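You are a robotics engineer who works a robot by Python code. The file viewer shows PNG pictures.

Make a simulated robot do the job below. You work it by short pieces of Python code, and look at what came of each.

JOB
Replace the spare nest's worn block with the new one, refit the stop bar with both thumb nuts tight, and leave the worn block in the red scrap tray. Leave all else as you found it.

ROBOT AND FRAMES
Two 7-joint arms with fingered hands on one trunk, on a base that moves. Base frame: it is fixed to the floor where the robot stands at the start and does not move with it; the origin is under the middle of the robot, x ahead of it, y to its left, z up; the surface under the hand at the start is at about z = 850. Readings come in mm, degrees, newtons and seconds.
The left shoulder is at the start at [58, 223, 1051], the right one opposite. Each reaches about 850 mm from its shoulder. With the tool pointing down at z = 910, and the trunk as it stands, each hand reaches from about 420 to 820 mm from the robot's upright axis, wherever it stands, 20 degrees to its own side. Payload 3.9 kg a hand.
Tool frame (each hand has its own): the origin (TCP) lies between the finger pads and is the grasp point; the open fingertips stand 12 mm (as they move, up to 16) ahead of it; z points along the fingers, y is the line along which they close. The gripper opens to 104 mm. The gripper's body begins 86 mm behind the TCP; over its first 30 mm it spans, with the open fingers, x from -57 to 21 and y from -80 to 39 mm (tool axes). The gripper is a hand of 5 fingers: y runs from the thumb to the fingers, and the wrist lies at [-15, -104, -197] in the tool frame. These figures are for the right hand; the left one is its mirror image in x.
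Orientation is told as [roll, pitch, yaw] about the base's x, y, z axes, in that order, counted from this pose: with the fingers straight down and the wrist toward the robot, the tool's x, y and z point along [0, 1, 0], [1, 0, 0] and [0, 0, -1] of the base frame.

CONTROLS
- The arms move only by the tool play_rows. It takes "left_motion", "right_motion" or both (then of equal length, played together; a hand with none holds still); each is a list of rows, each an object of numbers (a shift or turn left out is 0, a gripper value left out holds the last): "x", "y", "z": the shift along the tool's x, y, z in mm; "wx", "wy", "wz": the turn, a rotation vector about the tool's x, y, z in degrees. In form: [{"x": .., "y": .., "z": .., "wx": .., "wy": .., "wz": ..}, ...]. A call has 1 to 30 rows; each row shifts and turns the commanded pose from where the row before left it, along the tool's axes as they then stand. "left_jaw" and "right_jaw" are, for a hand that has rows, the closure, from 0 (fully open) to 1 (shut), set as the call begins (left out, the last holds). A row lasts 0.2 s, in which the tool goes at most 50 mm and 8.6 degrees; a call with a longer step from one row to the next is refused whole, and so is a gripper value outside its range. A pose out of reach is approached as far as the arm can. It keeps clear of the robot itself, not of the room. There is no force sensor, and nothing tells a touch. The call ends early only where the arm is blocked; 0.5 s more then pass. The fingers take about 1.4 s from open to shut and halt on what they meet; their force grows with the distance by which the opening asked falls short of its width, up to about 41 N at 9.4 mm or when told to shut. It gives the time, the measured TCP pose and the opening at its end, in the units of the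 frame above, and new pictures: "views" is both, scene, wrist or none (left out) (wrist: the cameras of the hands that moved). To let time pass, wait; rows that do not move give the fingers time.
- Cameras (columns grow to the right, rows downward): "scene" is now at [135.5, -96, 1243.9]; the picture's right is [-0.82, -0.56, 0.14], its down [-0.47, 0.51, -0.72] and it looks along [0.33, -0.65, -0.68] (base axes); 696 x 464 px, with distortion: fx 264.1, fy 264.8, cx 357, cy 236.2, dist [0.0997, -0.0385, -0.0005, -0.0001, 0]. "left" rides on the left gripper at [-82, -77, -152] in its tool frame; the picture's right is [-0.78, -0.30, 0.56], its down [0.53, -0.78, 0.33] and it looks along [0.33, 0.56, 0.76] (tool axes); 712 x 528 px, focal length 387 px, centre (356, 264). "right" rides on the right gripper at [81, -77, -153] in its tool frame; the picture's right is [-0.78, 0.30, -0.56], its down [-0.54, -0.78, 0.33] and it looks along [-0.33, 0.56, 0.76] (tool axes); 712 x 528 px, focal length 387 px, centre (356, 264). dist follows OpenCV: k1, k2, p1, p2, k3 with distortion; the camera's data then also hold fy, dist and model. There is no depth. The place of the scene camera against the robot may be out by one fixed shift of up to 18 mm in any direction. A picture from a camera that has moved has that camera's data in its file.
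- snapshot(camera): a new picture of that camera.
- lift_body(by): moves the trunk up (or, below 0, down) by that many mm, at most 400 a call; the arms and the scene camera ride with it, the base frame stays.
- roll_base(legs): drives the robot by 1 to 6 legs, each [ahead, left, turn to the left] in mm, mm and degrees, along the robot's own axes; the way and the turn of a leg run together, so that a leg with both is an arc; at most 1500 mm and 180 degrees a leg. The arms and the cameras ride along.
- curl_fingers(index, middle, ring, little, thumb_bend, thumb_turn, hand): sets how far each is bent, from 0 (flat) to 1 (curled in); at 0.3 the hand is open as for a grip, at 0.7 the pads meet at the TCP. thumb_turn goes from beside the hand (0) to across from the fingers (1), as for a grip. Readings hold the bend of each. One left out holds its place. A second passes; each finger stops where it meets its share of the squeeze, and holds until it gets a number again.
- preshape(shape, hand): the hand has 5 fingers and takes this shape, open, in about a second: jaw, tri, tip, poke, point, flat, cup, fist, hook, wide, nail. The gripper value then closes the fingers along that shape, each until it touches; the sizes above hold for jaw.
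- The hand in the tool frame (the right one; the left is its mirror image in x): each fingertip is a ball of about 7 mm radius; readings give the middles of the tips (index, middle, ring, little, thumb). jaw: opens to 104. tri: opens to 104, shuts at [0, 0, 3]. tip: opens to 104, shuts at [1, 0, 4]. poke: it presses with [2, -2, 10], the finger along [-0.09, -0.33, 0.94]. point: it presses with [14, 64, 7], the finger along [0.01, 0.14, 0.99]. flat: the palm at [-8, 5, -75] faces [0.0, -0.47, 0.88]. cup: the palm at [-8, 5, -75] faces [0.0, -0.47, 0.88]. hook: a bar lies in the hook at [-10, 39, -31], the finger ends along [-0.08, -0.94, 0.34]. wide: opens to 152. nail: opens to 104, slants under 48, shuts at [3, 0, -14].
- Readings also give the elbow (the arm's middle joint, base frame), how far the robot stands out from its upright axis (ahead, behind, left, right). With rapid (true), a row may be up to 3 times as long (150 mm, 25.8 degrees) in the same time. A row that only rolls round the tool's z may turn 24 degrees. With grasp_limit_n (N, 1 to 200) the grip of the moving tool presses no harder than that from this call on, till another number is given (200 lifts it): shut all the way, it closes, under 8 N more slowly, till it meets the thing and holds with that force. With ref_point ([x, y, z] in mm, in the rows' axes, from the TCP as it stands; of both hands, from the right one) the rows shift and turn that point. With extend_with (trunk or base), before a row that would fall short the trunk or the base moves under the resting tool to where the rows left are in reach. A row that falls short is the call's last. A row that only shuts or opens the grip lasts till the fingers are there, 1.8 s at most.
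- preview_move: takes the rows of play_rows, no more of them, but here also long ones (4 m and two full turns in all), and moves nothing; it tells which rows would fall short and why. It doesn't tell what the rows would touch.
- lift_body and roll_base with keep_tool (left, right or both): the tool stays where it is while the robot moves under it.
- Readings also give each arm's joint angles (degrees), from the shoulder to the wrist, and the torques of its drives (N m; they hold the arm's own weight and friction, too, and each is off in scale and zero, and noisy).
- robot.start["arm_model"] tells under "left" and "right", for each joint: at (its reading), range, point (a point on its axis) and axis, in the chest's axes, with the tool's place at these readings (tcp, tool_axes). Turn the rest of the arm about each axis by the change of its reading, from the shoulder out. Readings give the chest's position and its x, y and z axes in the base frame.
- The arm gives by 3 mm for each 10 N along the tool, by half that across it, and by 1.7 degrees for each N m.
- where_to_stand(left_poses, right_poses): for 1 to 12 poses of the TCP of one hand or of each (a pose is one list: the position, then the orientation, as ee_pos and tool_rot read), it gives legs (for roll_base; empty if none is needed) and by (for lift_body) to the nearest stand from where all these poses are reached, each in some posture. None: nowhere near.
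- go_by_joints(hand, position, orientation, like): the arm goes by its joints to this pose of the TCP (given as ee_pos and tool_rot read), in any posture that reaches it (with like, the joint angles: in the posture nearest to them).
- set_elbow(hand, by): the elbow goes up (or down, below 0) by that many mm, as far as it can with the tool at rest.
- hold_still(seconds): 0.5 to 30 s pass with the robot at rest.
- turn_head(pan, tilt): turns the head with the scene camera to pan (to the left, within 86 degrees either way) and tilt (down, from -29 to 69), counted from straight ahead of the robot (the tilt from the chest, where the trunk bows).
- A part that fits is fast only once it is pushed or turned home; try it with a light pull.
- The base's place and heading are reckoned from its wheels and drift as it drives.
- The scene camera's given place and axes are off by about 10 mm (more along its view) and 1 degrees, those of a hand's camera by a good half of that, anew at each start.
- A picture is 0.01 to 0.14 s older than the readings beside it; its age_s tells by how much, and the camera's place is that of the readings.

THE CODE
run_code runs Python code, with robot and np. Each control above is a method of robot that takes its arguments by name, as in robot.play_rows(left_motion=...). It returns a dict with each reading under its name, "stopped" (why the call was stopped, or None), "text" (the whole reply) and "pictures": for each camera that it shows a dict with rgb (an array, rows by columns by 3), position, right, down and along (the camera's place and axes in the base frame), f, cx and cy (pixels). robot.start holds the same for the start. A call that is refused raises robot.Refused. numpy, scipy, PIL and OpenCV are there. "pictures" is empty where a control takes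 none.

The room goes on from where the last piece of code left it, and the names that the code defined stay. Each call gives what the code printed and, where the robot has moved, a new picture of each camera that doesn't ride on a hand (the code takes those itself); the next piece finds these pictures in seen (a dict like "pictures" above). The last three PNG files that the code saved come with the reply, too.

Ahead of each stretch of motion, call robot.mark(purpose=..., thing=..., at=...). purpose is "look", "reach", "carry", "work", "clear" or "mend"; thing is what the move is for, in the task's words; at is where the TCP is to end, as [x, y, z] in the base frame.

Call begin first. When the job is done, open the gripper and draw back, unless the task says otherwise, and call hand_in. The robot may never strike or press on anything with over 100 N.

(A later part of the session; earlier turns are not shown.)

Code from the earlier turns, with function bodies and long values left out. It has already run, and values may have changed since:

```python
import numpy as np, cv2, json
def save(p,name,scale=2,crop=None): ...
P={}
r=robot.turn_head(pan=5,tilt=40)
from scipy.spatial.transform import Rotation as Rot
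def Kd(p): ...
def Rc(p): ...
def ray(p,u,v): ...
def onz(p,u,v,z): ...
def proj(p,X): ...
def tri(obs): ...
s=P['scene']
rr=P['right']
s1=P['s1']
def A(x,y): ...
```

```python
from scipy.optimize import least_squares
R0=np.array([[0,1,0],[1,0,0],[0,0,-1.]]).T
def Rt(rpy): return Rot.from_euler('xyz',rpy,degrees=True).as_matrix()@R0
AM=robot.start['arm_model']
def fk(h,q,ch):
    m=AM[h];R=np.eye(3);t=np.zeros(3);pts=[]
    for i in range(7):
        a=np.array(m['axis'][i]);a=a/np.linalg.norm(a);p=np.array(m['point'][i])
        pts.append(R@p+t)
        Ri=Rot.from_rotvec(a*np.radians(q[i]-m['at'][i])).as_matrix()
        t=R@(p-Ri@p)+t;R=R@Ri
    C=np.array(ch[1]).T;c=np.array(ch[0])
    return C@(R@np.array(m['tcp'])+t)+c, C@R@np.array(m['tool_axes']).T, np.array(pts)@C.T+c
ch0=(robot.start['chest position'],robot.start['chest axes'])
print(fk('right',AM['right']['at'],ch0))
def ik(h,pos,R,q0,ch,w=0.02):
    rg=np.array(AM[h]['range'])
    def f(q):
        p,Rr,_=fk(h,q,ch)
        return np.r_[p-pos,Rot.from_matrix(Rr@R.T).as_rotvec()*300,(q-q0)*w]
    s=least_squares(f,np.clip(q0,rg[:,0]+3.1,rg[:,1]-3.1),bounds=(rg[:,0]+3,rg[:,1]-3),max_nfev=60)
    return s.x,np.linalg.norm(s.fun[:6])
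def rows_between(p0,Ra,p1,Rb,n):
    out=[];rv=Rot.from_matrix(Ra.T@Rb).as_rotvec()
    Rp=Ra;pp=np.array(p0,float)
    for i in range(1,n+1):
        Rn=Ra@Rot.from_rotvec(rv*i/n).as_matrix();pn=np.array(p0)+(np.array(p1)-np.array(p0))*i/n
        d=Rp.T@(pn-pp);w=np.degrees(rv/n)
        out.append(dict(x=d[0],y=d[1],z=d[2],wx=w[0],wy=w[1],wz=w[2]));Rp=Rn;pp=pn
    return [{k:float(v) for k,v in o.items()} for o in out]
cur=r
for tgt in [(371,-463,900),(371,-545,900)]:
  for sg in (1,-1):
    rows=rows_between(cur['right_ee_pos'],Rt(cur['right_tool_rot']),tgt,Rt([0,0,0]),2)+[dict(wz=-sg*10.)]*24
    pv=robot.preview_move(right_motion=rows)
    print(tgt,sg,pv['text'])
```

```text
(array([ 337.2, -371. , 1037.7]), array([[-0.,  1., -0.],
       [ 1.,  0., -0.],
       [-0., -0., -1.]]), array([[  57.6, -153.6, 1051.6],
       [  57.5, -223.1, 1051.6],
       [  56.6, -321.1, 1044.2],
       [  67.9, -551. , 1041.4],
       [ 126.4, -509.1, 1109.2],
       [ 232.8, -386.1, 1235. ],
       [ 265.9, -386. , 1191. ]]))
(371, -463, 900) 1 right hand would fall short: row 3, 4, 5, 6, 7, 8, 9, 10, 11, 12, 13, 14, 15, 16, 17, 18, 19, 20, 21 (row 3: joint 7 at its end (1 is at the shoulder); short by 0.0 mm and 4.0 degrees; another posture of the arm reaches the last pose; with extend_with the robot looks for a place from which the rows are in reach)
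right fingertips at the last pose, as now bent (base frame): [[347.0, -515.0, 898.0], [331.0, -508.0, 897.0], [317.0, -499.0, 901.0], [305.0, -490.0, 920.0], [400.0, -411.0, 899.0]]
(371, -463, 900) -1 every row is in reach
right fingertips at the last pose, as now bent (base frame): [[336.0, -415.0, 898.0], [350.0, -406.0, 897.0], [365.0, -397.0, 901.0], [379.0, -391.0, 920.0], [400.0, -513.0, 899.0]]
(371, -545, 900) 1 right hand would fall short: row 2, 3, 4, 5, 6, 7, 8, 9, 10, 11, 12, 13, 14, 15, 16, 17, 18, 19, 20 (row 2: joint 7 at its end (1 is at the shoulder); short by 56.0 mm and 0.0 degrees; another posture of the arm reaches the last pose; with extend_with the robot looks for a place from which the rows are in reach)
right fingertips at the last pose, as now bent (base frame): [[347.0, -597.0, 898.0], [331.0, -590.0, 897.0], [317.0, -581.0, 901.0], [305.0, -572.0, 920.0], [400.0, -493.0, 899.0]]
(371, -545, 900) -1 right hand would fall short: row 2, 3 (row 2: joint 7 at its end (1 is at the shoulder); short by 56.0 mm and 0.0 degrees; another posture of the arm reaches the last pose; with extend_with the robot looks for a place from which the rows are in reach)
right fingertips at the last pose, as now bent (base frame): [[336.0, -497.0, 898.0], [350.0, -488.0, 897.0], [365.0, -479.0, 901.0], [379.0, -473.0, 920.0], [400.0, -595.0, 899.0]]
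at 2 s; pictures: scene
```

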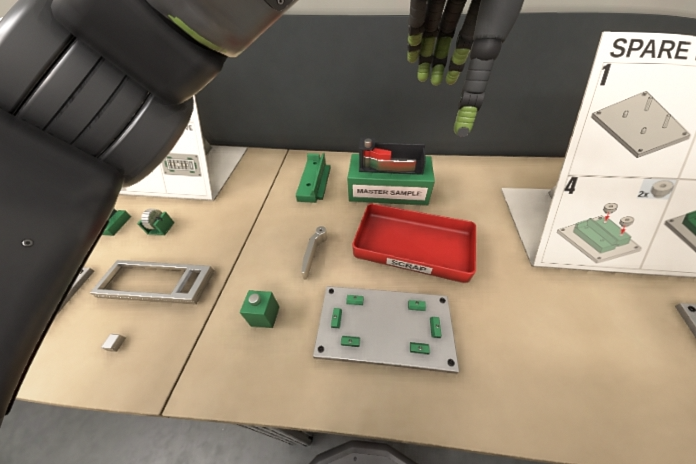

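```python
print('card TL',tri([(s,152/2-.5,113/2-.5),(s1,1205/2-.5,63/2-.5)]))
print('card BL',tri([(s,435/2-.5,544/2-.5),(s1,1068/2-.5,530/2-.5),(rr,343/2-.5,383/2-.5)]))
def sweep(h,pos,q0,y0,ch,step):
    q=np.array(q0,float);y=y0;out=[]
    while abs(y-y0)<300:
        qn,e=ik(h,np.array(pos),Rt([0,0,y]),q,ch)
        if e>1.0: break
        q=qn;out.append((y,q.copy()));y+=step
    return out
qA=np.array(AM['right']['at']);qB=qA.copy();qB[4]+=180;qB[5]*=-1;qB[6]+=180
for tgt in [(371,-463,900),(371,-545,900)]:
  for nm,q0 in (('A',qA),('B',qB)):
    y0=-30 if nm=='A' else 0
    q,e=ik('right',np.array(tgt),Rt([0,0,y0]),q0,ch0)
    print(tgt,nm,e,q)
    for st in (15,-15):
        o=sweep('right',tgt,q,y0,ch0,st)
        for y,qq in o[1::2]: print('   ',y,qq,fk('right',qq,ch0)[2][3],fk('right',qq,ch0)[2][5])
```

```text
card TL (array([ 556.5, -217.4, 1140.4]), [np.float64(0.8330448443001423), np.float64(0.8330448442999064)])
card BL (array([ 453.5, -241.6,  859.9]), [np.float64(10.187849429627946), np.float64(6.896891779044645), np.float64(3.7883778083276103)])
(371, -463, 900) A 0.0058382494332218995 [ -12.6   69.2   45.7  131.1 -122.2   96.6 -131. ]
    -15 [ -12.5   65.4   49.3  128.2 -115.4   92.  -149.7] [  23.4 -527.1  932.8] [ 266.2 -450.5 1097.2]
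    -45 [ -12.2   75.6   40.6  132.2 -125.3  101.9 -111.4] [  46.  -543.6  981.9] [ 286.5 -399.8 1097.2]
    -75 [ -17.6   94.4   34.8  128.5 -117.   108.1  -70.7] [  88.7 -548.9 1076.5] [ 329.5 -366.  1097.3]
    -105 [ -26.6  108.1   36.7  118.8 -100.2  112.   -39.2] [ 137.1 -530.8 1133.3] [ 383.6 -358.3 1097.2]
    -135 [-29.4 116.8  33.3 106.3 -81.9 112.  -15.5] [ 169.7 -510.6 1163.4] [ 434.3 -378.6 1097.2]
    -165 [-32.3 119.7  31.6  94.3 -65.8 112.    4.8] [ 184.7 -502.5 1167.8] [ 468.1 -421.6 1097.2]
    -195 [-33.1 118.2  30.1  85.3 -52.3 110.2  25.6] [ 181.  -507.2 1160.1] [ 475.8 -475.7 1097.2]
    -225 [-29.3 112.8  27.4  81.9 -43.  104.6  48.7] [ 156.3 -521.6 1145.7] [ 455.4 -526.4 1097.2]
    -255 [-18.9 102.2  24.7  85.1 -43.1  96.1  76.1] [ 110.3 -541.6 1110.8] [ 412.4 -560.1 1097.2]
    -285 [ 19.6 107.1 -19.6  93.8 -36.   74.3  94.4] [  60.4 -538.2 1143.4] [ 358.4 -567.9 1097.2]
    -315 [ 28.  119.7 -37.2 105.8 -28.6  48.2 111.6] [  24.7 -513.8 1200.5] [ 307.6 -547.5 1097.2]
(371, -463, 900) B 0.005588178240958783 [-11.5  63.6  50.8 123.8  73.2 -89.3  12.3]
    15 [ -9.9  63.8  50.3 118.3  82.4 -88.8  -4.9] [  26.  -523.8  924.1] [ 274.  -504.4 1097.2]
    45 [ -5.   69.   43.2 105.9 100.1 -92.1 -36.4] [  45.2 -533.7  946.4] [ 307.7 -547.4 1097.2]
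    75 [ -1.   81.9  27.2  93.9 118.5 -94.6 -67.9] [  68.2 -548.7 1012. ] [ 358.4 -567.7 1097.3]
    105 [  55.3   78.8  -28.5   85.1  119.3 -112.   -91.1] [ 121.8 -542.6 1013.2] [ 412.5 -560.  1097.2]
    135 [ 131.7   74.2 -123.1   81.9  128.4 -112.  -124.1] [ 152.5 -533.8 1098.2] [ 455.5 -526.2 1097.2]
    -15 [-11.6  65.   48.7 128.2  64.3 -92.5  30.1] [  24.8 -526.3  930.5] [ 266.2 -450.3 1097.2]
    -45 [ -10.5   75.1   39.2  132.2   54.3 -102.4   68.2] [  47.3 -542.9  978.6] [ 286.6 -399.6 1097.2]
    -75 [ -16.1   94.6   33.1  128.5   63.2 -107.9  109.4] [  88.6 -548.8 1077.7] [ 329.5 -365.9 1097.2]
    -105 [ -25.6  108.5   35.4  118.8   80.1 -111.4  140.9] [ 137.1 -530.1 1136.1] [ 383.6 -358.1 1097.2]
    -135 [ -29.5  116.8   33.3  106.4   98.1 -112.   164.5] [ 169.7 -510.6 1163.3] [ 434.3 -378.5 1097.2]
    -165 [-22.7 144.   -1.7  94.2 135.1 -89.6 169. ] [ 215.7 -416.2 1264.8] [ 468.2 -422.1 1097.3]
(371, -545, 900) A 0.004778844072627924 [ -14.4   65.1   52.9  118.2 -122.1   92.8 -148.1]
    -15 [ -13.6   63.5   55.1  114.3 -113.8   89.6 -165.9] [  16.2 -523.5  926. ] [ 266.2 -532.5 1097.2]
    -45 [ -14.    68.5   48.8  120.4 -128.5   98.  -130.2] [  27.2 -533.4  949.2] [ 286.5 -481.8 1097.2]
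    -75 [ -13.7   81.2   38.1  118.8 -129.   108.7  -93. ] [  57.1 -548.7 1010.8] [ 329.5 -448.  1097.2]
    -105 [ -17.1   98.6   29.4  110.1 -112.2  112.   -56.8] [  99.4 -545.5 1096.2] [ 383.6 -440.3 1097.2]
    -135 [-24.2 111.   26.9  97.  -91.8 112.  -30.7] [ 142.4 -525.7 1146.3] [ 434.3 -460.6 1097.2]
    -165 [-29.5 117.8  24.   82.8 -72.5 112.  -10.9] [ 172.6 -509.  1164.5] [ 468.  -503.6 1097.2]
    -195 [-32.7 119.8  21.   70.6 -55.2 112.    8.2] [ 185.1 -503.8 1164.1] [ 475.8 -557.7 1097.2]
    -225 [-32.2 116.5  19.8  64.  -42.4 109.8  31. ] [ 173.  -513.3 1152.5] [ 455.4 -608.4 1097.2]
    -255 [-22.5 109.   15.8  65.7 -36.9 101.7  57.7] [ 133.1 -531.1 1136.1] [ 412.4 -642.1 1097.2]
    -285 [  9.8 104.  -11.3  75.1 -36.5  86.   84.1] [  76.7 -542.  1126.9] [ 358.4 -649.9 1097.2]
    -315 [ 25.1 116.  -38.1  88.5 -24.5  59.3 100.5] [  37.3 -523.1 1183.2] [ 307.6 -629.5 1097.2]
(371, -545, 900) B 0.006528061312208631 [-11.4  63.3  55.1 109.   75.1 -89.2  -3.3]
    15 [ -9.4  64.9  53.5 102.7  84.3 -90.3 -19.8] [  28.3 -526.6  930.2] [ 274.  -586.4 1097.2]
    45 [ -4.6  72.4  44.   88.6 101.6 -95.8 -50.9] [  50.3 -539.5  964.9] [ 307.7 -629.4 1097.3]
    75 [ -8.9  89.2  28.1  75.1 124.2 -97.5 -84.9] [  75.8 -550.8 1050.7] [ 358.4 -649.7 1097.3]
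    105 [ -28.3  104.9   28.7   65.8  136.9 -104.8 -118.5] [ 128.7 -537.3 1114.5] [ 412.5 -642.  1097.2]
    135 [ -35.   113.8   27.3   64.   133.7 -112.  -146.6] [ 169.  -519.1 1139.4] [ 455.5 -608.3 1097.2]
    -15 [-11.8  62.9  54.2 114.3  65.6 -90.6  13.7] [  19.3 -522.1  921.9] [ 266.2 -532.3 1097.2]
    -45 [-11.1  67.6  47.  120.4  50.6 -99.2  48.8] [  30.8 -531.4  942.4] [ 286.6 -481.6 1097.2]
    -75 [  -9.7   80.4   34.9  118.8   50.2 -109.6   86.3] [  58.7 -548.  1005.3] [ 329.5 -447.9 1097.2]
    -105 [ -17.2   98.6   29.5  110.1   67.8 -112.   123.2] [  99.5 -545.5 1096.1] [ 383.6 -440.1 1097.2]
    -135 [ -24.3  111.    27.    97.    88.2 -112.   149.3] [ 142.5 -525.7 1146.2] [ 434.3 -460.5 1097.2]
    -165 [ -29.1  118.2   23.2   82.8  107.9 -111.6  169. ] [ 173.1 -508.1 1166.4] [ 468.1 -503.5 1097.2]
    -195 [-31.1 142.6 -15.4  70.6 154.  -95.8 169. ] [ 239.5 -426.3 1234.1] [ 475.8 -557.6 1097.2]
at 2 s; pictures: none, as the robot has not moved
```

```python
def B(x,y): return (220+x/5-.5,310+y/5-.5)
def C(x,y): return (280+x/10-.5,140+y/10-.5)
for n,a,b in [('FL bottom',(541,615),(338,678)),('LB bottom',(420,540),(428,455)),('FR top',(812,325),(963,977)),('fence R bottom',(727,285),(998,810)),('fence R top',(708,233),(1058,765)),('bar BL top',(315,395),(598,250)),('bar BL bot',(305,452),(542,268)),('hole R',(688,354),(848,792))]:
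    X,e=tri([(s,*A(*a)),(rr,*B(*b))]);print(n,X,np.array(e))
print('nut dia',np.linalg.norm(onz(rr,*B(645,340),904)-onz(rr,*B(780,385),904)),np.linalg.norm(onz(rr,*B(705,281),904)-onz(rr,*B(715,455),904)))
for n,xy,z in [('nearL bot',(172,615),850),('nearR bot',(365,622),850),('nearL top',(162,555),870),('hole near',(284,444),870),('hole far',(348,231),870),('tongue far',(505,255),858),('tongue near',(432,575),858),('fence top far',(437,130),888),('fence top near',(335,510),888),('stop top L',(275,135),880),('master bottom L',(695,612),850)]:
    print(n,onz(s1,*C(*xy),z))
print('shelf post',onz(s,418,326,0),'leg',onz(s,390,328,0),'leg2',onz(s1,310,443,0))
print('shelf board',onz(s,696,405,100))
l=P['left'];save(l,'a.png',8,(250,270,380,370))
```

```text
FL bottom [ 307.2 -438.3  859.5] [1.9 1.9]
LB bottom [ 345.7 -438.1  861.3] [1.6 1.6]
FR top [ 301.3 -559.2  887.6] [2.4 2.4]
fence R bottom [ 329.4 -560.4  886.3] [1.8 1.8]
fence R top [ 337.8 -558.7  901.1] [1.4 1.4]
bar BL top [ 387.3 -445.6  881.7] [0.6 0.6]
bar BL bot [ 387.6 -445.3  861.3] [0.3 0.3]
hole R [ 321.4 -526.5  885.4] [1.4 1.4]
nut dia 28.775710285722596 28.722708113281975
nearL bot [591.8 178.1 850. ]
nearR bot [592.7 136.7 850. ]
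nearL top [588.  175.3 870. ]
hole near [625.3 157.5 870. ]
hole far [702.7 158.2 870. ]
tongue far [713.2 124.  858. ]
tongue near [599.5 122.5 858. ]
fence top far [717.1 137.4 888. ]
fence top near [583.7 135.8 888. ]
stop top L [724.6 178.1 880. ]
master bottom L [600.8  66.9 850. ]
shelf post [ 119.9 -947.7    0. ] leg [ 231.1 -843.2    0. ] leg2 [240.  202.3   0. ]
shelf board [-1010.9 -1331.9   100. ]
at 2 s; pictures: a.png
```

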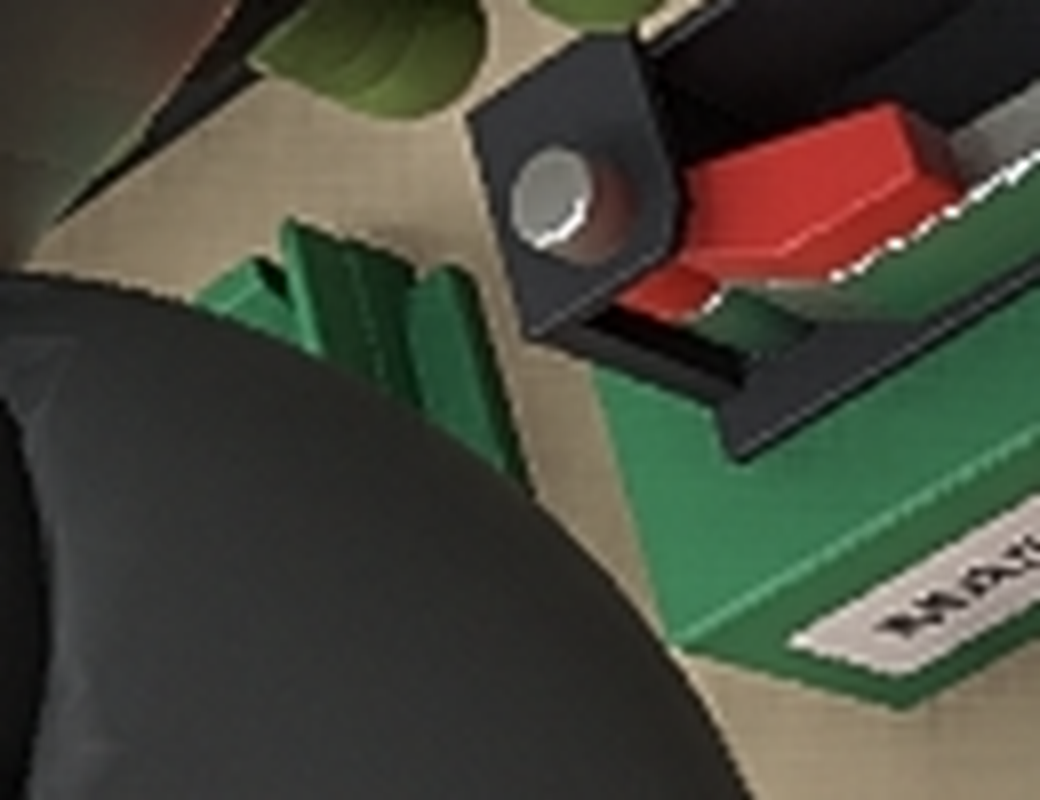

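```python
for z in (40,80,120): print('board',z,onz(s,421,322,z),onz(s,468,352,z))
for v in [(418,326),(470,225),(590,40),(612,0)]:
    o,w=ray(s,*v);t=(np.array([120,-948])-o[:2])@w[:2]/(w[:2]@w[:2]);print('post',o+w*t)
for z in (800,900,1000): print('upper',z,onz(s,610,210,z),onz(s,695,237,z))
def chest_at(bx,by,hd,dz=0):
    Rz=Rot.from_euler('z',hd,degrees=True).as_matrix()
    return (Rz@np.array(ch0[0])+[bx,by,dz], np.array(ch0[1])@Rz.T)
qL=np.array(AM['left']['at'])
import time
t0=time.time()
for bx,by,hd,dz in [(-120,-250,0,0),(-120,-250,0,120),(-120,-250,-20,120),(-120,-330,0,120),(-150,-330,-10,120),(-100,-200,-30,120),(0,0,0,150),(-100,-100,-30,120)]:
    ch=chest_at(bx,by,hd,dz)
    q,e=ik('left',np.array([325,-505,880]),Rt([0,0,0]),qL,ch)
    print((bx,by,hd,dz),'left nest',round(e,1),q,fk('left',q,ch)[2][3])
    q,e=ik('right',np.array([480,-80,900]),Rt([0,0,20]),qA,ch);print('    tray',round(e,1),q)
    for tgt in [(371,-463,900),(371,-545,900)]:
        q,e=ik('right',np.array(tgt),Rt([0,0,-30]),qA,ch)
        o1=sweep('right',tgt,q,-30,ch,15)
        print('    nut',o1[-1][0] if o1 else None,o1[-1][1],'elbow y',round(min(fk('right',qq,ch)[2][3][1] for _,qq in o1)))
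print(time.time()-t0)
```

```text
board 40 [ 117.1 -950.8   40. ] [-125.4 -955.4   40. ]
board 80 [ 117.7 -922.4   80. ] [-116.7 -926.9   80. ]
board 120 [ 118.3 -894.   120. ] [-108.  -898.3  120. ]
post [ 119.9 -948.    -0.4]
post [ 142.8 -947.8  688.4]
post [ 125.3 -948.1 1205.4]
post [ 127.3 -948.1 1269.2]
upper 800 [ -196.1 -1192.8   800. ] [ -424.5 -1231.7   800. ]
upper 900 [-121.4 -945.7  900. ] [-298.4 -975.9  900. ]
upper 1000 [ -46.7 -698.6 1000. ] [-172.2 -720.  1000. ]
(-120, -250, 0, 0) left nest 23.7 [104.6 -20.  -90.   76.6  58.  -90.9  96. ] [ 237.4 -157.8 1078. ]
    tray 214.0 [ -63.   144.    75.8  111.3 -116.3   43.5 -110.2]
    nut 30 [ -47.3  118.7   58.8  118.4  -94.8   48.  -150.2] elbow y -752
    nut 15 [ -40.6  109.2   52.5  118.3  -99.6   53.  -144.3] elbow y -777
(-120, -250, 0, 120) left nest 23.4 [ 81.  -20.  -90.   74.1  34.4 -90.8  92.8] [ 222.9 -157.8 1075.9]
    tray 239.9 [ -63.   144.    63.3  113.1 -127.4   35.4 -100.3]
    nut 45 [ -49.3  128.5   33.9  112.5  -90.3   18.4 -169. ] elbow y -727
    nut 30 [ -53.6  111.6   43.   112.6 -101.2   30.2 -161.6] elbow y -773
(-120, -250, -20, 120) left nest 0.0 [  81.7   -1.9  -87.1   86.2   35.9 -102.   102.7] [ 292.3 -195.6 1072.2]
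    tray 370.9 [ -63.   144.    67.2  122.6 -130.2   27.4 -106.2]
Traceback (most recent call last):
  File "code8", line 20, in <module>
    print('    nut',o1[-1][0] if o1 else None,o1[-1][1],'elbow y',round(min(fk('right',qq,ch)[2][3][1] for _,qq in o1)))
                                              ~~^^^^
IndexError: list index out of range
at 2 s; pictures: none, as the robot has not moved
```

```python
Lp=[[325,-503,878,0,0,0],[325,-503,940,0,0,0],[490,-60,900,0,0,-15],[650,157,868,0,0,-90],[650,157,940,0,0,-90]]
Rp=[[371,-463,900,0,0,40],[371,-545,900,0,0,40],[371,-463,900,0,0,-90],[371,-545,900,0,0,-90],[371,-503,875,0,0,0]]
w=robot.where_to_stand(left_poses=Lp,right_poses=Rp);print(w['text'])
def best(h,pose,ch,seeds):
    o=[]
    for q0 in seeds:
        q,e=ik(h,np.array(pose[:3],float),Rt(pose[3:]),np.array(q0,float),ch)
        o.append((round(e,1),q))
    return min(o,key=lambda a:a[0])
for bx,by,hd in [(0,-250,-20),(0,-200,-25),(20,-230,-15),(0,-180,-35),(-20,-220,-30),(30,-260,-10)]:
    ch=chest_at(bx,by,hd,0);print((bx,by,hd))
    for p in Lp:
        e,q=best('left',p,ch,[qL,[90,0,-80,80,40,-90,90]]);pts=fk('left',q,ch)[2]
        print('  L',p,e,q,'d',round(np.linalg.norm(pts[5]-pts[1])),'elb',pts[3])
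    for p in Rp:
        e,q=best('right',p,ch,[qA,[60,70,0,120,-90,90,-100]]);pts=fk('right',q,ch)[2]
        print('  R',p,e,q,'elb',pts[3])
for z in (250,350,450): print(onz(s1,370,441,z),onz(s1,310,463,z),onz(s1,415,463,z))
```

```text
legs: [[75.0, -225.0, 0.0], [0.0, 0.0, -30.0]]
by: 200.0
(0, -250, -20)
  L [325, -503, 878, 0, 0, 0] 0.0 [ 104.5  -10.7  -89.3   99.5   65.  -112.   124.6] d 438 elb [ 400.6 -244.2 1079. ]
  L [325, -503, 940, 0, 0, 0] 0.0 [ 114.   -10.3  -85.4   97.6   73.7 -112.   122.4] d 446 elb [ 393.4 -239.  1132.2]
  L [490, -60, 900, 0, 0, -15] 0.0 [ 98.5  92.  -78.  136.9  69.2 -73.9  52.6] d 270 elb [ 250.   245.4 1055.6]
  L [650, 157, 868, 0, 0, -90] 0.1 [  86.9   59.5  -39.1   24.8   87.4 -110.2 -101.3] d 624 elb [ 390.2  138.9 1027.8]
  L [650, 157, 940, 0, 0, -90] 0.3 [ 109.7   58.   -79.2   16.1  109.4 -112.  -102.3] d 629 elb [ 397.2  127.3 1088.6]
  R [371, -463, 900, 0, 0, 40] 0.0 [ -51.2  134.    65.1  124.   -85.8   40.8 -162.2] elb [ 102.9 -762.1 1161.7]
  R [371, -545, 900, 0, 0, 40] 29.6 [ -63.   122.    78.4  123.7  -89.2   51.7 -169. ] elb [  57.9 -793.2 1104.6]
  R [371, -463, 900, 0, 0, -90] 0.0 [ 120.1   12.8 -102.3  108.8  -84.8  112.   -19. ] elb [ 246.  -633.7 1160.6]
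  R [371, -545, 900, 0, 0, -90] 0.0 [ 119.4   26.2 -103.8  112.7  -92.4  112.   -28.9] elb [ 203.1 -696.9 1149.5]
  R [371, -503, 875, 0, 0, 0] 0.0 [ -52.3  134.6   63.2  132.3 -117.1   58.8 -103.2] elb [ 107.6 -761.3 1158.1]
(0, -200, -25)
  L [325, -503, 878, 0, 0, 0] 0.0 [ 103.5  -12.8  -89.    90.5   63.2 -112.   122.2] d 472 elb [ 392.4 -238.3 1073.5]
  L [325, -503, 940, 0, 0, 0] 0.0 [ 113.2  -12.6  -86.2   88.5   71.9 -112.   120.2] d 479 elb [ 385.5 -233.9 1127. ]
  L [490, -60, 900, 0, 0, -15] 0.0 [ 97.9  90.3 -76.7 140.7  66.6 -79.2  62. ] d 251 elb [ 301.   267.2 1055.7]
  L [650, 157, 868, 0, 0, -90] 0.0 [  66.6   70.9  -29.6   48.4  100.7 -104.8  -86.7] d 591 elb [ 372.9  210.3 1002.8]
  L [650, 157, 940, 0, 0, -90] 0.0 [  85.3   70.5  -39.6   45.1   98.9 -112.   -83.2] d 597 elb [ 385.3  202.3 1036.5]
  R [371, -463, 900, 0, 0, 40] 16.7 [ 108.4   48.   -91.6  119.7  -90.1   55.2 -169. ] elb [  70.4 -732.8 1086.6]
  R [371, -545, 900, 0, 0, 40] 61.8 [ -54.7  126.8   66.3  121.   -90.    44.  -169. ] elb [  27.2 -736.1 1136. ]
  R [371, -463, 900, 0, 0, -90] 0.0 [ 118.2   15.3 -101.5  107.2  -91.2  112.   -28.1] elb [ 206.4 -616.7 1150.4]
  R [371, -545, 900, 0, 0, -90] 0.0 [ 116.1   27.7 -101.1  108.5  -99.8  112.   -39.5] elb [ 161.8 -670.5 1132.6]
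  R [371, -503, 875, 0, 0, 0] 0.0 [ -52.5  133.6   61.8  126.  -113.1   52.2 -115.4] elb [  57.8 -721.6 1154.8]
(20, -230, -15)
  L [325, -503, 878, 0, 0, 0] 1.7 [ 106.1  -20.   -89.9   92.3   65.4 -109.1  122.5] d 466 elb [ 388.3 -233.2 1085.7]
  L [325, -503, 940, 0, 0, 0] 0.0 [ 113.5  -20.   -83.9   89.9   71.3 -111.7  119.1] d 474 elb [ 381.3 -231.2 1125.9]
  L [490, -60, 900, 0, 0, -15] 0.0 [ 92.7  80.6 -71.5 138.1  66.7 -78.7  58.6] d 264 elb [ 286.1  261.  1049.2]
  L [650, 157, 868, 0, 0, -90] 0.0 [  79.5   56.8  -34.3   39.7   90.8 -108.9  -91.1] d 606 elb [ 379.3  182.1 1002.3]
  L [650, 157, 940, 0, 0, -90] 0.0 [  96.2   57.7  -51.8   35.7   98.3 -112.   -88.7] d 612 elb [ 385.2  180.9 1052.8]
  R [371, -463, 900, 0, 0, 40] 0.0 [ -44.3  121.7   58.4  131.2  -86.2   42.4 -163.4] elb [  99.7 -761.5 1153.3]
  R [371, -545, 900, 0, 0, 40] 36.3 [ -61.4  109.6   78.3  130.2  -90.    55.3 -169. ] elb [  58.3 -783.9 1089.6]
  R [371, -463, 900, 0, 0, -90] 0.0 [ 122.    22.8 -104.2  118.7  -82.8  112.   -14.3] elb [ 267.7 -640.5 1164.8]
  R [371, -545, 900, 0, 0, -90] 0.0 [-52.9 144.   67.9 121.8 -89.4 108.  -26.1] elb [ 211.6 -696.2 1172.4]
  R [371, -503, 875, 0, 0, 0] 0.0 [ -46.   122.    56.7  139.6 -117.9   60.1 -105.1] elb [ 103.7 -762.  1148.5]
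(0, -180, -35)
  L [325, -503, 878, 0, 0, 0] 0.0 [ 106.    -4.7  -91.7   93.7   67.9 -112.   128.2] d 460 elb [ 412.7 -253.9 1087. ]
  L [325, -503, 940, 0, 0, 0] 0.0 [ 115.3   -4.6  -89.8   91.7   76.4 -112.   125.7] d 468 elb [ 404.8 -247.4 1139.8]
  L [490, -60, 900, 0, 0, -15] 21.1 [ 128.3  102.5 -101.5  141.    69.9  -85.9   57.2] d 249 elb [ 325.2  260.1 1023.2]
  L [650, 157, 868, 0, 0, -90] 0.0 [102.5  93.5 -89.6  58.1 125.1 -92.5 -88.8] d 570 elb [ 363.1  238.7 1051.7]
  L [650, 157, 940, 0, 0, -90] 0.0 [ 101.6   90.9  -72.4   55.4  116.9 -104.   -81.9] d 577 elb [ 374.1  230.5 1058.1]
  R [371, -463, 900, 0, 0, 40] 41.0 [ 112.4   35.6  -97.2  114.   -90.    49.7 -169. ] elb [  41.7 -694.4 1110.5]
  R [371, -545, 900, 0, 0, 40] 82.8 [ -53.7  140.7   62.6  115.1  -90.    35.7 -169. ] elb [   5.1 -692.5 1162.4]
  R [371, -463, 900, 0, 0, -90] 0.0 [114.9   6.8 -97.9  98.8 -97.7 112.  -37.8] elb [ 167.8 -593.  1135.1]
  R [371, -545, 900, 0, 0, -90] 0.0 [ 111.1   17.6  -95.6   98.6 -106.8  112.   -49.4] elb [ 128.9 -640.6 1112.8]
  R [371, -503, 875, 0, 0, 0] 0.0 [ -58.1  144.    67.4  115.9 -108.1   48.6 -125.1] elb [  28.7 -689.4 1149.3]
(-20, -220, -30)
  L [325, -503, 878, 0, 0, 0] 0.0 [ 105.    -2.5  -90.6   98.9   66.1 -112.   126. ] d 440 elb [ 405.5 -247.9 1082.3]
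  L [325, -503, 940, 0, 0, 0] 0.0 [ 114.3   -2.3  -88.1   97.    74.7 -112.   123.7] d 448 elb [ 398.  -242.2 1135.3]
  L [490, -60, 900, 0, 0, -15] 0.0 [103.9 102.1 -82.5 139.1  68.8 -75.8  54.1] d 258 elb [ 260.7  250.1 1050.4]
  L [650, 157, 868, 0, 0, -90] 0.0 [  73.1   74.7  -36.7   35.5  100.7 -106.8  -95.8] d 612 elb [ 379.9  167.8 1022.3]
  L [650, 157, 940, 0, 0, -90] 0.1 [ 102.9   74.2  -64.1   30.8  103.4 -112.   -93.8] d 618 elb [ 388.2  160.1 1066.4]
  R [371, -463, 900, 0, 0, 40] 17.6 [ 108.4   36.   -92.1  112.5  -90.1   53.7 -169. ] elb [  66.9 -731.7 1092.8]
  R [371, -545, 900, 0, 0, 40] 59.6 [ -61.2  137.3   73.6  114.5  -90.    44.9 -169. ] elb [  23.7 -742.9 1129.6]
  R [371, -463, 900, 0, 0, -90] 0.0 [116.4   4.8 -99.6  96.9 -93.4 112.  -32.8] elb [ 187.3 -606.1 1143.2]
  R [371, -545, 900, 0, 0, -90] 0.0 [ 113.7   16.5  -98.5   98.9 -101.5  112.   -42.7] elb [ 150.6 -661.4 1126.4]
  R [371, -503, 875, 0, 0, 0] 0.0 [ -60.8  144.    71.4  118.5 -112.5   55.2 -117.1] elb [  56.9 -726.7 1138.1]
(30, -260, -10)
  L [325, -503, 878, 0, 0, 0] 7.1 [ 107.6  -20.   -90.    98.4   67.1 -107.8  124.2] d 442 elb [ 396.2 -230.9 1093.7]
  L [325, -503, 940, 0, 0, 0] 1.2 [ 125.9  -20.   -89.7   95.1   83.2 -100.   123.1] d 455 elb [ 368.4 -226.  1184.9]
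  L [490, -60, 900, 0, 0, -15] 0.0 [ 91.6  79.1 -70.6 136.2  68.  -76.3  53.6] d 273 elb [ 259.8  249.  1047.1]
  L [650, 157, 868, 0, 0, -90] 0.1 [  89.    48.7  -40.2   25.6   85.8 -110.1 -100. ] d 623 elb [ 388.2  144.4 1025.1]
  L [650, 157, 940, 0, 0, -90] 0.2 [ 106.1   47.5  -70.1   17.4  104.7 -112.  -100.5] d 629 elb [ 394.5  134.5 1085.1]
  R [371, -463, 900, 0, 0, 40] 0.0 [ -40.1  118.6   55.9  138.4  -93.1   44.3 -151.4] elb [ 135.1 -789.1 1153.9]
  R [371, -545, 900, 0, 0, 40] 15.6 [  91.4   77.1  -70.1  135.   -90.2   64.  -169. ] elb [  83.  -815.9 1045.1]
  R [371, -463, 900, 0, 0, -90] 0.0 [ 122.9   23.3 -104.   122.7  -77.4  112.    -5.6] elb [ 309.5 -649.2 1169.3]
  R [371, -545, 900, 0, 0, -90] 0.0 [-46.9 144.   62.7 127.5 -82.8 105.  -17.8] elb [ 248.2 -706.  1196. ]
  R [371, -503, 875, 0, 0, 0] 22.7 [ -31.2  128.7   41.3  141.  -114.6   54.   -96.1] elb [ 154.4 -759.9 1204.5]
[246.4  -8.3 250. ] [186.9 153.8 250. ] [ 211.9 -133.1  250. ]
[239.7  -6.7 350. ] [186.3 138.9 350. ] [ 208.7 -118.9  350. ]
[233.   -5.2 450. ] [185.7 123.9 450. ] [ 205.6 -104.6  450. ]
at 2 s; pictures: scene
```

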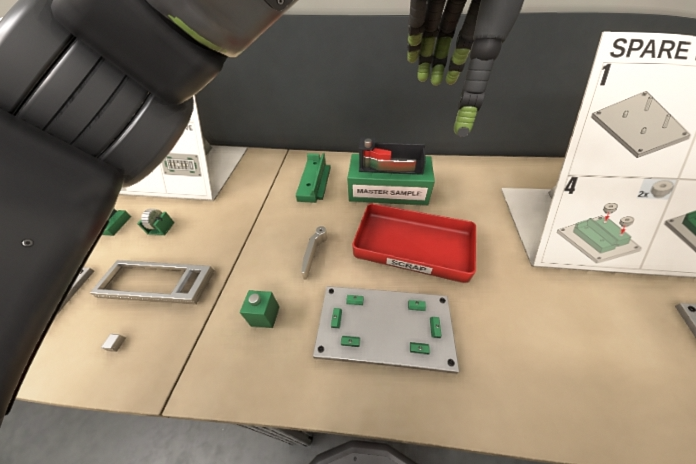

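```python
robot.mark(purpose="look", thing="room between trunk and bench", at=[338,-373,1035])
r=robot.turn_head(pan=-15,tilt=66)
P['s2']=r['pictures']['scene'];s2=P['s2']
print({k:v for k,v in s2.items() if k!='rgb'})
save(s2,'a.png',2)
```

```text
{'position': array([ 135.2,  -21.4, 1197.1]), 'right': array([-0.3, -1. ,  0. ]), 'down': array([-0.9,  0.2, -0.3]), 'along': array([ 0.2, -0.1, -1. ]), 'f': 264.1, 'cx': 357.0, 'cy': 236.2, 'fy': 264.8, 'dist': array([ 0.1, -0. , -0. , -0. ,  0. ]), 'model': 'radial', 'age_s': 0.031}
at 3 s; pictures: scene, a.png
```

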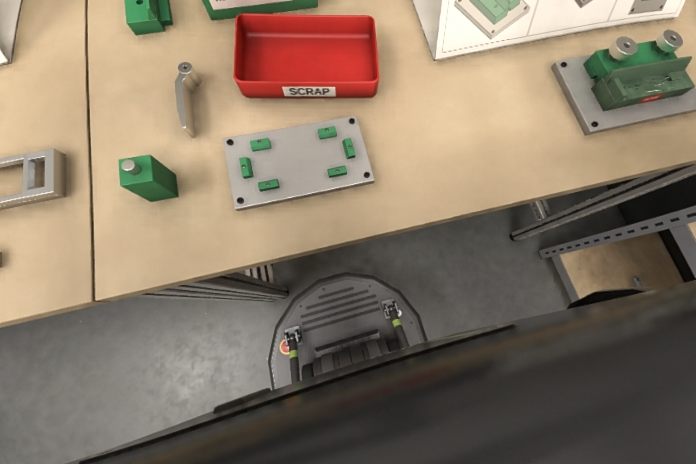

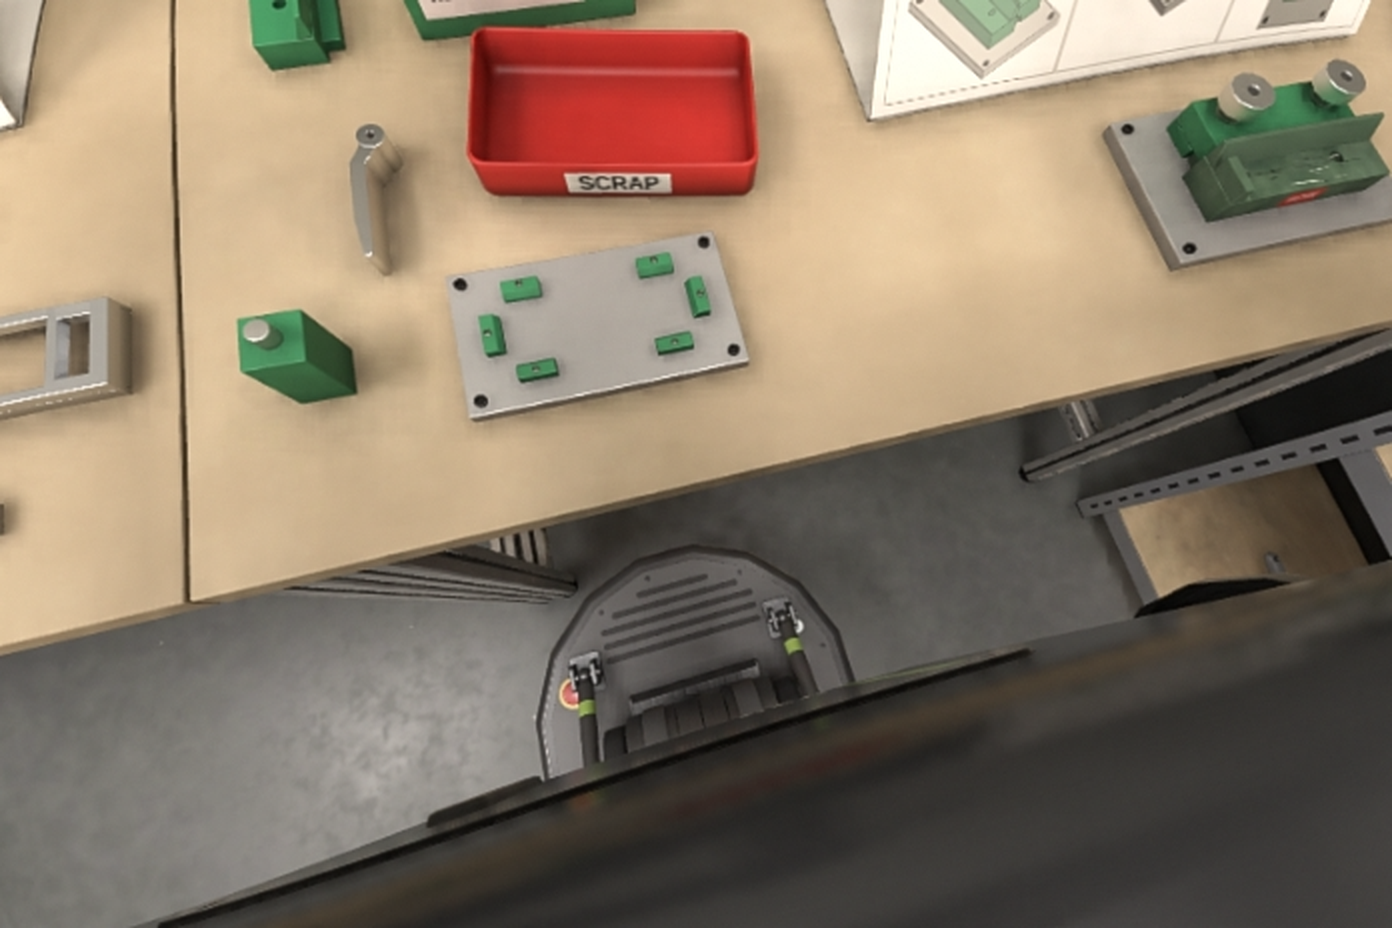

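```python
robot.mark(purpose="reach", thing="left thumb nut", at=[371,-463,900])
r=robot.lift_body(by=120,keep_tool="both")
print(r['text'])
ch1=(r['chest position'],r['chest axes'])
def chest_at(bx,by,hd,ch=None):
    ch=ch or ch1
    Rz=Rot.from_euler('z',hd,degrees=True).as_matrix()
    return (Rz@np.array(ch[0])+[bx,by,0], np.array(ch[1])@Rz.T)
qA=np.array(r['right_joint angles']);qL=np.array(r['left_joint angles'])
Rp=[[371,-463,900,0,0,30],[371,-545,900,0,0,20],[371,-463,900,0,0,-100],[371,-545,900,0,0,-100],[371,-503,875,0,0,0]]
for bx,by,hd in [(30,-240,-22),(50,-250,-20),(40,-220,-25)]:
    ch=chest_at(bx,by,hd);print((bx,by,hd))
    for p in Lp:
        e,q=best('left',p,ch,[qL,[90,0,-80,80,40,-90,90]]);pts=fk('left',q,ch)[2]
        print('  L',p,e,q,'d',round(np.linalg.norm(pts[5]-pts[1])),'elb',pts[3])
    for p in Rp:
        e,q=best('right',p,ch,[qA,[60,70,0,120,-90,90,-100]]);pts=fk('right',q,ch)[2]
        print('  R',p,e,q,'elb',pts[3])
```

```text
t: 5.4
left_ee_pos: [499.0, -63.8, 1089.2]
left_tool_rot: [0.1, 0.2, 0.0]
left_width: 103.7
left_shape: jaw
left_bend: [0.3, 0.3, 0.3, 0.3, 0.3, 0.97]
left_fingertips: [[-5.9, 58.6, 2.9], [11.2, 59.0, 4.1], [27.9, 60.1, -0.5], [42.9, 56.9, -18.0], [-0.2, -59.4, 1.8]]
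left_joint angles: [93.5, 5.8, -72.1, 89.9, 54.0, -101.2, 74.8]
left_joint torques: [25.12, -0.14, 10.79, 2.78, -0.95, -0.11, 0.18]
left_elbow: [347.6, 235.5, 1193.2]
right_ee_pos: [337.7, -371.7, 1034.7]
right_tool_rot: [0.1, 0.2, 0.1]
right_width: 103.8
right_shape: jaw
right_bend: [0.3, 0.3, 0.3, 0.3, 0.3, 0.97]
right_fingertips: [[5.6, 58.0, 3.1], [-10.5, 58.7, 3.1], [-29.5, 59.5, -0.3], [-42.8, 57.2, -18.9], [0.4, -59.5, 2.2]]
right_joint angles: [-12.6, 72.6, 38.1, 136.1, -107.9, 87.7, -146.0]
right_joint torques: [4.91, 11.19, 5.93, 0.68, -0.26, -0.52, 0.03]
right_elbow: [14.9, -537.4, 1090.9]
trunk travel left (down, up): [-295.0, 96.0]
robot x, y, heading: [1.3, 1.9, -0.3]
stands out: [576.0, 371.0, 298.0, 617.0]
chest position: [-18.6, -2.3, 1179.1]
chest axes: [[0.9993, 0.0001, -0.0361], [0.0, 1.0, 0.0021], [0.0361, -0.0021, 0.9993]]
head pan, tilt: [-14.9, 66.0]
(30, -240, -22)
  L [325, -503, 878, 0, 0, 0] 0.0 [  72.3  -11.1  -92.3   91.8   38.6 -112.   118. ] d 467 elb [ 378.4 -229.3 1070.5]
  L [325, -503, 940, 0, 0, 0] 0.0 [  84.9  -11.6  -91.8   94.4   52.4 -112.   122. ] d 458 elb [ 391.7 -237.8 1138.6]
  L [490, -60, 900, 0, 0, -15] 0.0 [ 73.9  88.7 -91.  136.   40.4 -59.6  69.5] d 274 elb [ 278.8  252.8 1169.3]
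  L [650, 157, 868, 0, 0, -90] 0.0 [  58.7   58.4  -32.4   26.3   92.9  -98.  -106.3] d 623 elb [ 383.3  152.8 1093.1]
  L [650, 157, 940, 0, 0, -90] 0.0 [  64.2   63.2  -35.6   34.4   95.8 -102.9  -98.1] d 614 elb [ 376.4  170.4 1118.8]
  R [371, -463, 900, 0, 0, 30] 0.0 [  47.2   40.9  -52.9  122.  -124.9   73.4 -166.7] elb [  66.8 -713.7 1004.9]
  R [371, -545, 900, 0, 0, 20] 0.0 [ -63.   132.4   41.8  119.5 -121.    25.5 -132.1] elb [  77.4 -751.  1262.2]
  R [371, -463, 900, 0, 0, -100] 0.0 [  91.9   12.1 -104.5  101.9 -100.8  112.   -12.4] elb [ 247.1 -622.  1172.6]
  R [371, -545, 900, 0, 0, -100] 0.0 [  90.2   24.9 -102.5  104.5 -108.9  112.   -22.9] elb [ 202.7 -680.2 1163.9]
  R [371, -503, 875, 0, 0, 0] 0.0 [  24.2   25.3  -30.1  125.3 -155.1   92.2 -157.8] elb [  36.  -624.4  906.7]
(50, -250, -20)
  L [325, -503, 878, 0, 0, 0] 0.0 [  74.3  -13.4  -95.4   94.1   42.1 -112.   122.2] d 459 elb [ 393.2 -238.9 1080.8]
  L [325, -503, 940, 0, 0, 0] 0.0 [  86.5  -14.1  -93.5   96.7   55.1 -112.   125.6] d 449 elb [ 403.9 -246.8 1146.9]
  L [490, -60, 900, 0, 0, -15] 0.0 [ 73.6  89.3 -91.6 138.4  39.3 -59.5  69.5] d 262 elb [ 278.6  252.5 1170.1]
  L [650, 157, 868, 0, 0, -90] 0.0 [  54.4   60.2  -32.3   33.5   96.4  -97.4 -103.6] d 615 elb [ 378.5  164.8 1086.8]
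  L [650, 157, 940, 0, 0, -90] 0.0 [  60.6   64.4  -34.2   40.    97.9 -102.7  -96.2] d 606 elb [ 374.4  178.6 1113.3]
  R [371, -463, 900, 0, 0, 30] 0.0 [ -63.   141.    42.4  128.1 -135.8   28.  -114.4] elb [ 155.6 -734.  1276.1]
  R [371, -545, 900, 0, 0, 20] 0.0 [ -63.   126.7   42.2  125.8 -127.2   29.9 -127.8] elb [  86.9 -772.  1252. ]
  R [371, -463, 900, 0, 0, -100] 0.0 [  92.6   13.8 -105.5  107.5  -98.   112.    -6.1] elb [ 275.3 -632.9 1175.9]
  R [371, -545, 900, 0, 0, -100] 0.0 [  91.5   27.5 -104.5  110.8 -106.1  112.   -16.7] elb [ 228.2 -694.7 1170.3]
  R [371, -503, 875, 0, 0, 0] 0.0 [  20.3   27.8  -29.1  131.1 -156.3   93.7 -154.9] elb [  45.2 -639.1  904.2]
(40, -220, -25)
  L [325, -503, 878, 0, 0, 0] 0.0 [  73.2  -12.3  -92.6   89.    40.1 -112.   119.9] d 478 elb [ 385.4 -233.6 1075.4]
  L [325, -503, 940, 0, 0, 0] 0.0 [  85.6  -12.8  -92.2   91.5   53.7 -112.   123.6] d 468 elb [ 397.4 -241.9 1142.5]
  L [490, -60, 900, 0, 0, -15] 0.0 [ 73.5  90.1 -92.2 140.1  37.2 -62.8  75. ] d 254 elb [ 307.8  262.8 1171.2]
  L [650, 157, 868, 0, 0, -90] 0.0 [ 40.2  66.7 -23.5  44.5 102.  -93.6 -97.3] d 598 elb [ 368.4  201.4 1081.8]
  L [650, 157, 940, 0, 0, -90] 0.0 [ 51.1  73.3 -35.1  49.5 109.  -96.3 -91.4] d 589 elb [ 365.6  216.8 1121.6]
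  R [371, -463, 900, 0, 0, 30] 0.0 [  51.5   43.   -57.5  120.5 -120.9   69.3 -169. ] elb [  53.6 -705.5 1023.1]
  R [371, -545, 900, 0, 0, 20] 0.0 [ -63.   133.2   41.6  117.1 -114.1   23.  -141.1] elb [  64.4 -731.2 1263.5]
  R [371, -463, 900, 0, 0, -100] 0.0 [  91.6   12.8 -104.2  102.8 -103.   112.   -15.2] elb [ 234.5 -616.1 1170.8]
  R [371, -545, 900, 0, 0, -100] 0.0 [  89.2   25.3 -101.3  104.3 -111.7  112.   -26.7] elb [ 187.6 -670.  1159.3]
  R [371, -503, 875, 0, 0, 0] 0.0 [  24.9   25.8  -29.5  123.9 -152.4   90.7 -161. ] elb [  27.2 -607.5  909.2]
at 5 s; pictures: scene
```

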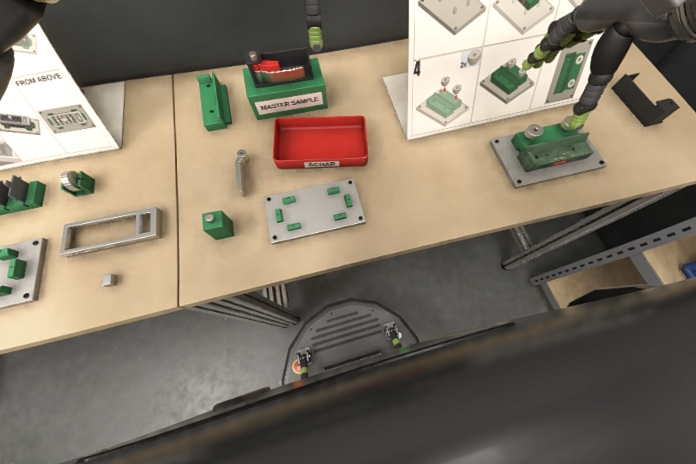

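```python
P['s3']=seen['scene']
for st in [(45,-240,-22),(45,-270,-20)]:
  ch=chest_at(*st);print(st)
  for tgt in [(371,-463,900),(371,-545,900)]:
    q,e=ik('right',np.array(tgt),Rt([0,0,-100]),np.array([91,20,-104,104,-104,112,-15.]),ch)
    o=sweep('right',tgt,q,-100,ch,10)
    for y,qq in o[::2]+o[-1:]: print('   ',y,qq,fk('right',qq,ch)[2][3])
  for p in Lp:
        e,q=best('left',p,ch,[qL,[90,0,-80,80,40,-90,90]]);pts=fk('left',q,ch)[2]
        print('  L',p,e,q,'d',round(np.linalg.norm(pts[5]-pts[1])),'elb',pts[3])
```

```text
(45, -240, -22)
    -100 [  92.3   13.1 -105.1  105.4  -99.8  112.    -9.7] [ 259.1 -627.  1174.4]
    -80 [  95.2   15.4 -108.6  113.7 -108.9  106.7  -23.4] [ 251.6 -638.1 1189.5]
    -60 [  98.2   19.  -112.4  121.4 -118.6   98.9  -37.3] [ 238.2 -655.1 1204.8]
    -40 [ 101.3   24.2 -116.6  127.5 -128.4   88.2  -52.2] [ 217.2 -677.5 1218.4]
    -20 [ 104.2   30.6 -120.8  130.9 -136.7   74.2  -68.7] [ 188.7 -702.4 1229.2]
    0 [ 107.5   36.5 -125.3  131.  -140.4   56.7  -87.1] [ 158.6 -722.6 1239.8]
    20 [ 113.1   38.7 -132.3  127.7 -137.    36.3 -107.4] [ 141.  -728.1 1260.8]
    40 [ 121.5   33.4 -144.   121.8 -120.6   13.2 -135.2] [ 149.6 -706.7 1301.6]
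    40 [ 121.5   33.4 -144.   121.8 -120.6   13.2 -135.2] [ 149.6 -706.7 1301.6]
    -100 [  92.5   25.9 -105.5  108.1 -106.7  110.3  -20. ] [ 214.  -684.4 1175.5]
    -80 [  95.3   29.3 -109.4  116.2 -116.1  103.7  -34.1] [ 199.3 -698.2 1188.5]
    -60 [  98.1   34.2 -113.4  123.2 -125.6   94.4  -49. ] [ 176.6 -716.1 1200. ]
    -40 [ 100.7   40.5 -117.3  127.8 -134.1   82.   -65.5] [ 145.3 -736.2 1208.5]
    -20 [ 103.4   47.3 -120.9  129.3 -138.8   66.2  -84.1] [ 109.4 -753.7 1214.4]
    0 [ 107.2   52.2 -125.4  127.4 -136.2   48.2 -106.1] [  80.4 -763.5 1222.8]
    20 [ 114.4   52.2 -134.4  122.4 -121.7   29.3 -134.7] [  73.2 -761.6 1245.9]
    30 [ 117.5   50.4 -138.8  119.1 -104.3   21.7 -158. ] [  77.9 -757.  1258.9]
  L [325, -503, 878, 0, 0, 0] 0.0 [  74.   -12.6  -94.4   92.5   41.5 -112.   121.5] d 465 elb [ 390.8 -237.2 1079.1]
  L [325, -503, 940, 0, 0, 0] 0.0 [  86.2  -13.2  -93.    95.1   54.7 -112.   124.9] d 455 elb [ 401.9 -245.2 1145.5]
  L [490, -60, 900, 0, 0, -15] 0.0 [ 73.7  90.  -91.9 138.9  38.6 -60.4  71.3] d 260 elb [ 287.7  255.9 1171.2]
  L [650, 157, 868, 0, 0, -90] 0.0 [  49.9   62.8  -29.7   37.2   98.6  -96.2 -101.5] d 610 elb [ 374.6  176.8 1084.7]
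  L [650, 157, 940, 0, 0, -90] 0.0 [  56.8   67.3  -32.8   43.1  100.7 -101.2  -94.4] d 601 elb [ 371.4  190.1 1113.2]
(45, -270, -20)
    -100 [  92.6   10.2 -105.3  105.   -96.6  112.    -5. ] [ 280.3 -634.6 1176. ]
    -80 [  95.4   12.  -108.7  113.3 -105.7  107.4  -18.6] [ 275.2 -643.9 1191.1]
    -60 [  98.5   15.1 -112.4  121.1 -115.5  100.3  -32.3] [ 264.9 -659.5 1207. ]
    -40 [ 101.7   19.8 -116.5  127.6 -125.7   90.5  -46.8] [ 247.8 -681.5 1221.9]
    -20 [ 104.7   25.8 -120.9  131.7 -135.1   77.4  -62.6] [ 223.1 -707.9 1234.4]
    0 [ 108.    32.1 -125.6  132.6 -140.9   60.6  -80.1] [ 194.3 -732.2 1245.5]
    20 [ 112.9   35.4 -131.8  130.2 -140.7   40.6  -99. ] [ 173.1 -743.3 1263.7]
    40 [ 121.7   30.6 -143.7  124.8 -136.6   16.3 -114.9] [ 176.5 -721.8 1306.9]
    50 [ 121.6   30.8 -144.   121.4 -105.7    9.8 -154.1] [ 176.1 -722.7 1305.9]
    -100 [  91.8   23.8 -104.7  109.2 -104.2  112.   -14.6] [ 237.2 -699.3 1171.8]
    -80 [  94.6   26.7 -108.6  117.4 -113.7  106.1  -28.8] [ 225.8 -712.  1185.5]
    -60 [  97.6   31.2 -112.8  124.5 -123.6   97.6  -43.6] [ 206.7 -729.9 1198.6]
    -40 [ 100.5   37.2 -117.   129.7 -132.9   85.9  -59.7] [ 178.5 -751.5 1209. ]
    -20 [ 103.3   44.1 -121.1  132.  -139.3   70.7  -77.8] [ 143.4 -772.7 1216.4]
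    0 [ 107.    49.8 -125.6  130.8 -139.4   52.7  -98.5] [ 111.2 -786.8 1224.7]
    20 [ 113.8   51.  -133.7  126.4 -129.6   33.1 -123.6] [  97.9 -787.9 1246. ]
    30 [ 120.    47.5 -142.1  123.3 -119.4   21.4 -138.5] [ 106.  -777.6 1272.4]
  L [325, -503, 878, 0, 0, 0] 0.0 [  75.6  -10.2  -96.6   98.9   43.7 -112.   124.4] d 440 elb [ 400.7 -244.4 1086. ]
  L [325, -503, 940, 0, 0, 0] 0.0 [  87.4  -10.8  -94.2  101.4   56.3 -112.   127.5] d 430 elb [ 410.2 -251.9 1151.3]
  L [490, -60, 900, 0, 0, -15] 0.0 [ 74.6  92.8 -92.7 136.9  41.3 -55.7  65.6] d 270 elb [ 255.8  239.9 1176.1]
  L [650, 157, 868, 0, 0, -90] 0.1 [  65.4   56.2  -37.4   16.6   91.1  -99.8 -113.4] d 629 elb [ 399.5  120.8 1106.3]
  L [650, 157, 940, 0, 0, -90] 0.0 [  68.2   61.8  -37.8   28.6   93.5 -105.1 -103.3] d 620 elb [ 385.6  144.3 1125.7]
at 5 s; pictures: none, as the robot has not moved
```

```python
robot.mark(purpose="reach", thing="left thumb nut", at=[371,-463,900])
r=robot.roll_base(legs=[[88,-231,-22]],keep_tool="left")
print(r['stopped']);
r=robot.turn_head(pan=-12,tilt=52)
print(r['text'])
P['s4']=r['pictures']['scene']
save(P['s4'],'a.png',2)
P['r1']=robot.snapshot(camera='right')['pictures']['right'];save(P['r1'],'b.png',1.5)
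```

```text
None
t: 12.0
left_ee_pos: [496.6, -65.3, 1090.7]
left_tool_rot: [0.0, -0.2, -0.1]
left_width: 103.7
left_shape: jaw
left_bend: [0.3, 0.3, 0.3, 0.3, 0.3, 0.97]
left_fingertips: [[-5.9, 58.6, 2.9], [11.2, 59.0, 4.1], [27.9, 60.1, -0.5], [42.9, 56.9, -18.0], [-0.2, -59.4, 1.8]]
left_joint angles: [80.5, 80.2, -51.7, 136.5, 71.6, -100.4, 71.0]
left_joint torques: [10.82, 0.97, 8.57, 0.63, -1.0, -0.12, 0.2]
left_elbow: [328.3, 226.0, 1181.3]
right_ee_pos: [211.1, -715.1, 1035.8]
right_tool_rot: [0.1, 0.0, -22.2]
right_width: 103.8
right_shape: jaw
right_bend: [0.3, 0.3, 0.3, 0.3, 0.3, 0.97]
right_fingertips: [[5.6, 58.0, 3.1], [-10.5, 58.7, 3.1], [-29.5, 59.5, -0.3], [-42.8, 57.2, -18.9], [0.4, -59.5, 2.2]]
right_joint angles: [-12.9, 72.1, 38.0, 135.9, -108.4, 87.5, -146.5]
right_joint torques: [4.39, 10.8, 5.71, 0.63, -0.3, -0.61, 0.0]
right_elbow: [-153.9, -740.9, 1092.2]
trunk travel left (down, up): [-297.0, 94.0]
robot x, y, heading: [39.8, -243.8, -22.2]
stands out: [426.0, 370.0, 614.0, 614.0]
chest position: [20.7, -233.7, 1182.3]
chest axes: [[0.9249, -0.3787, -0.033], [0.3789, 0.9254, 0.0002], [0.0305, -0.0127, 0.9995]]
head pan, tilt: [-11.9, 52.1]
at 12 s; pictures: scene, a.png, b.png
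```

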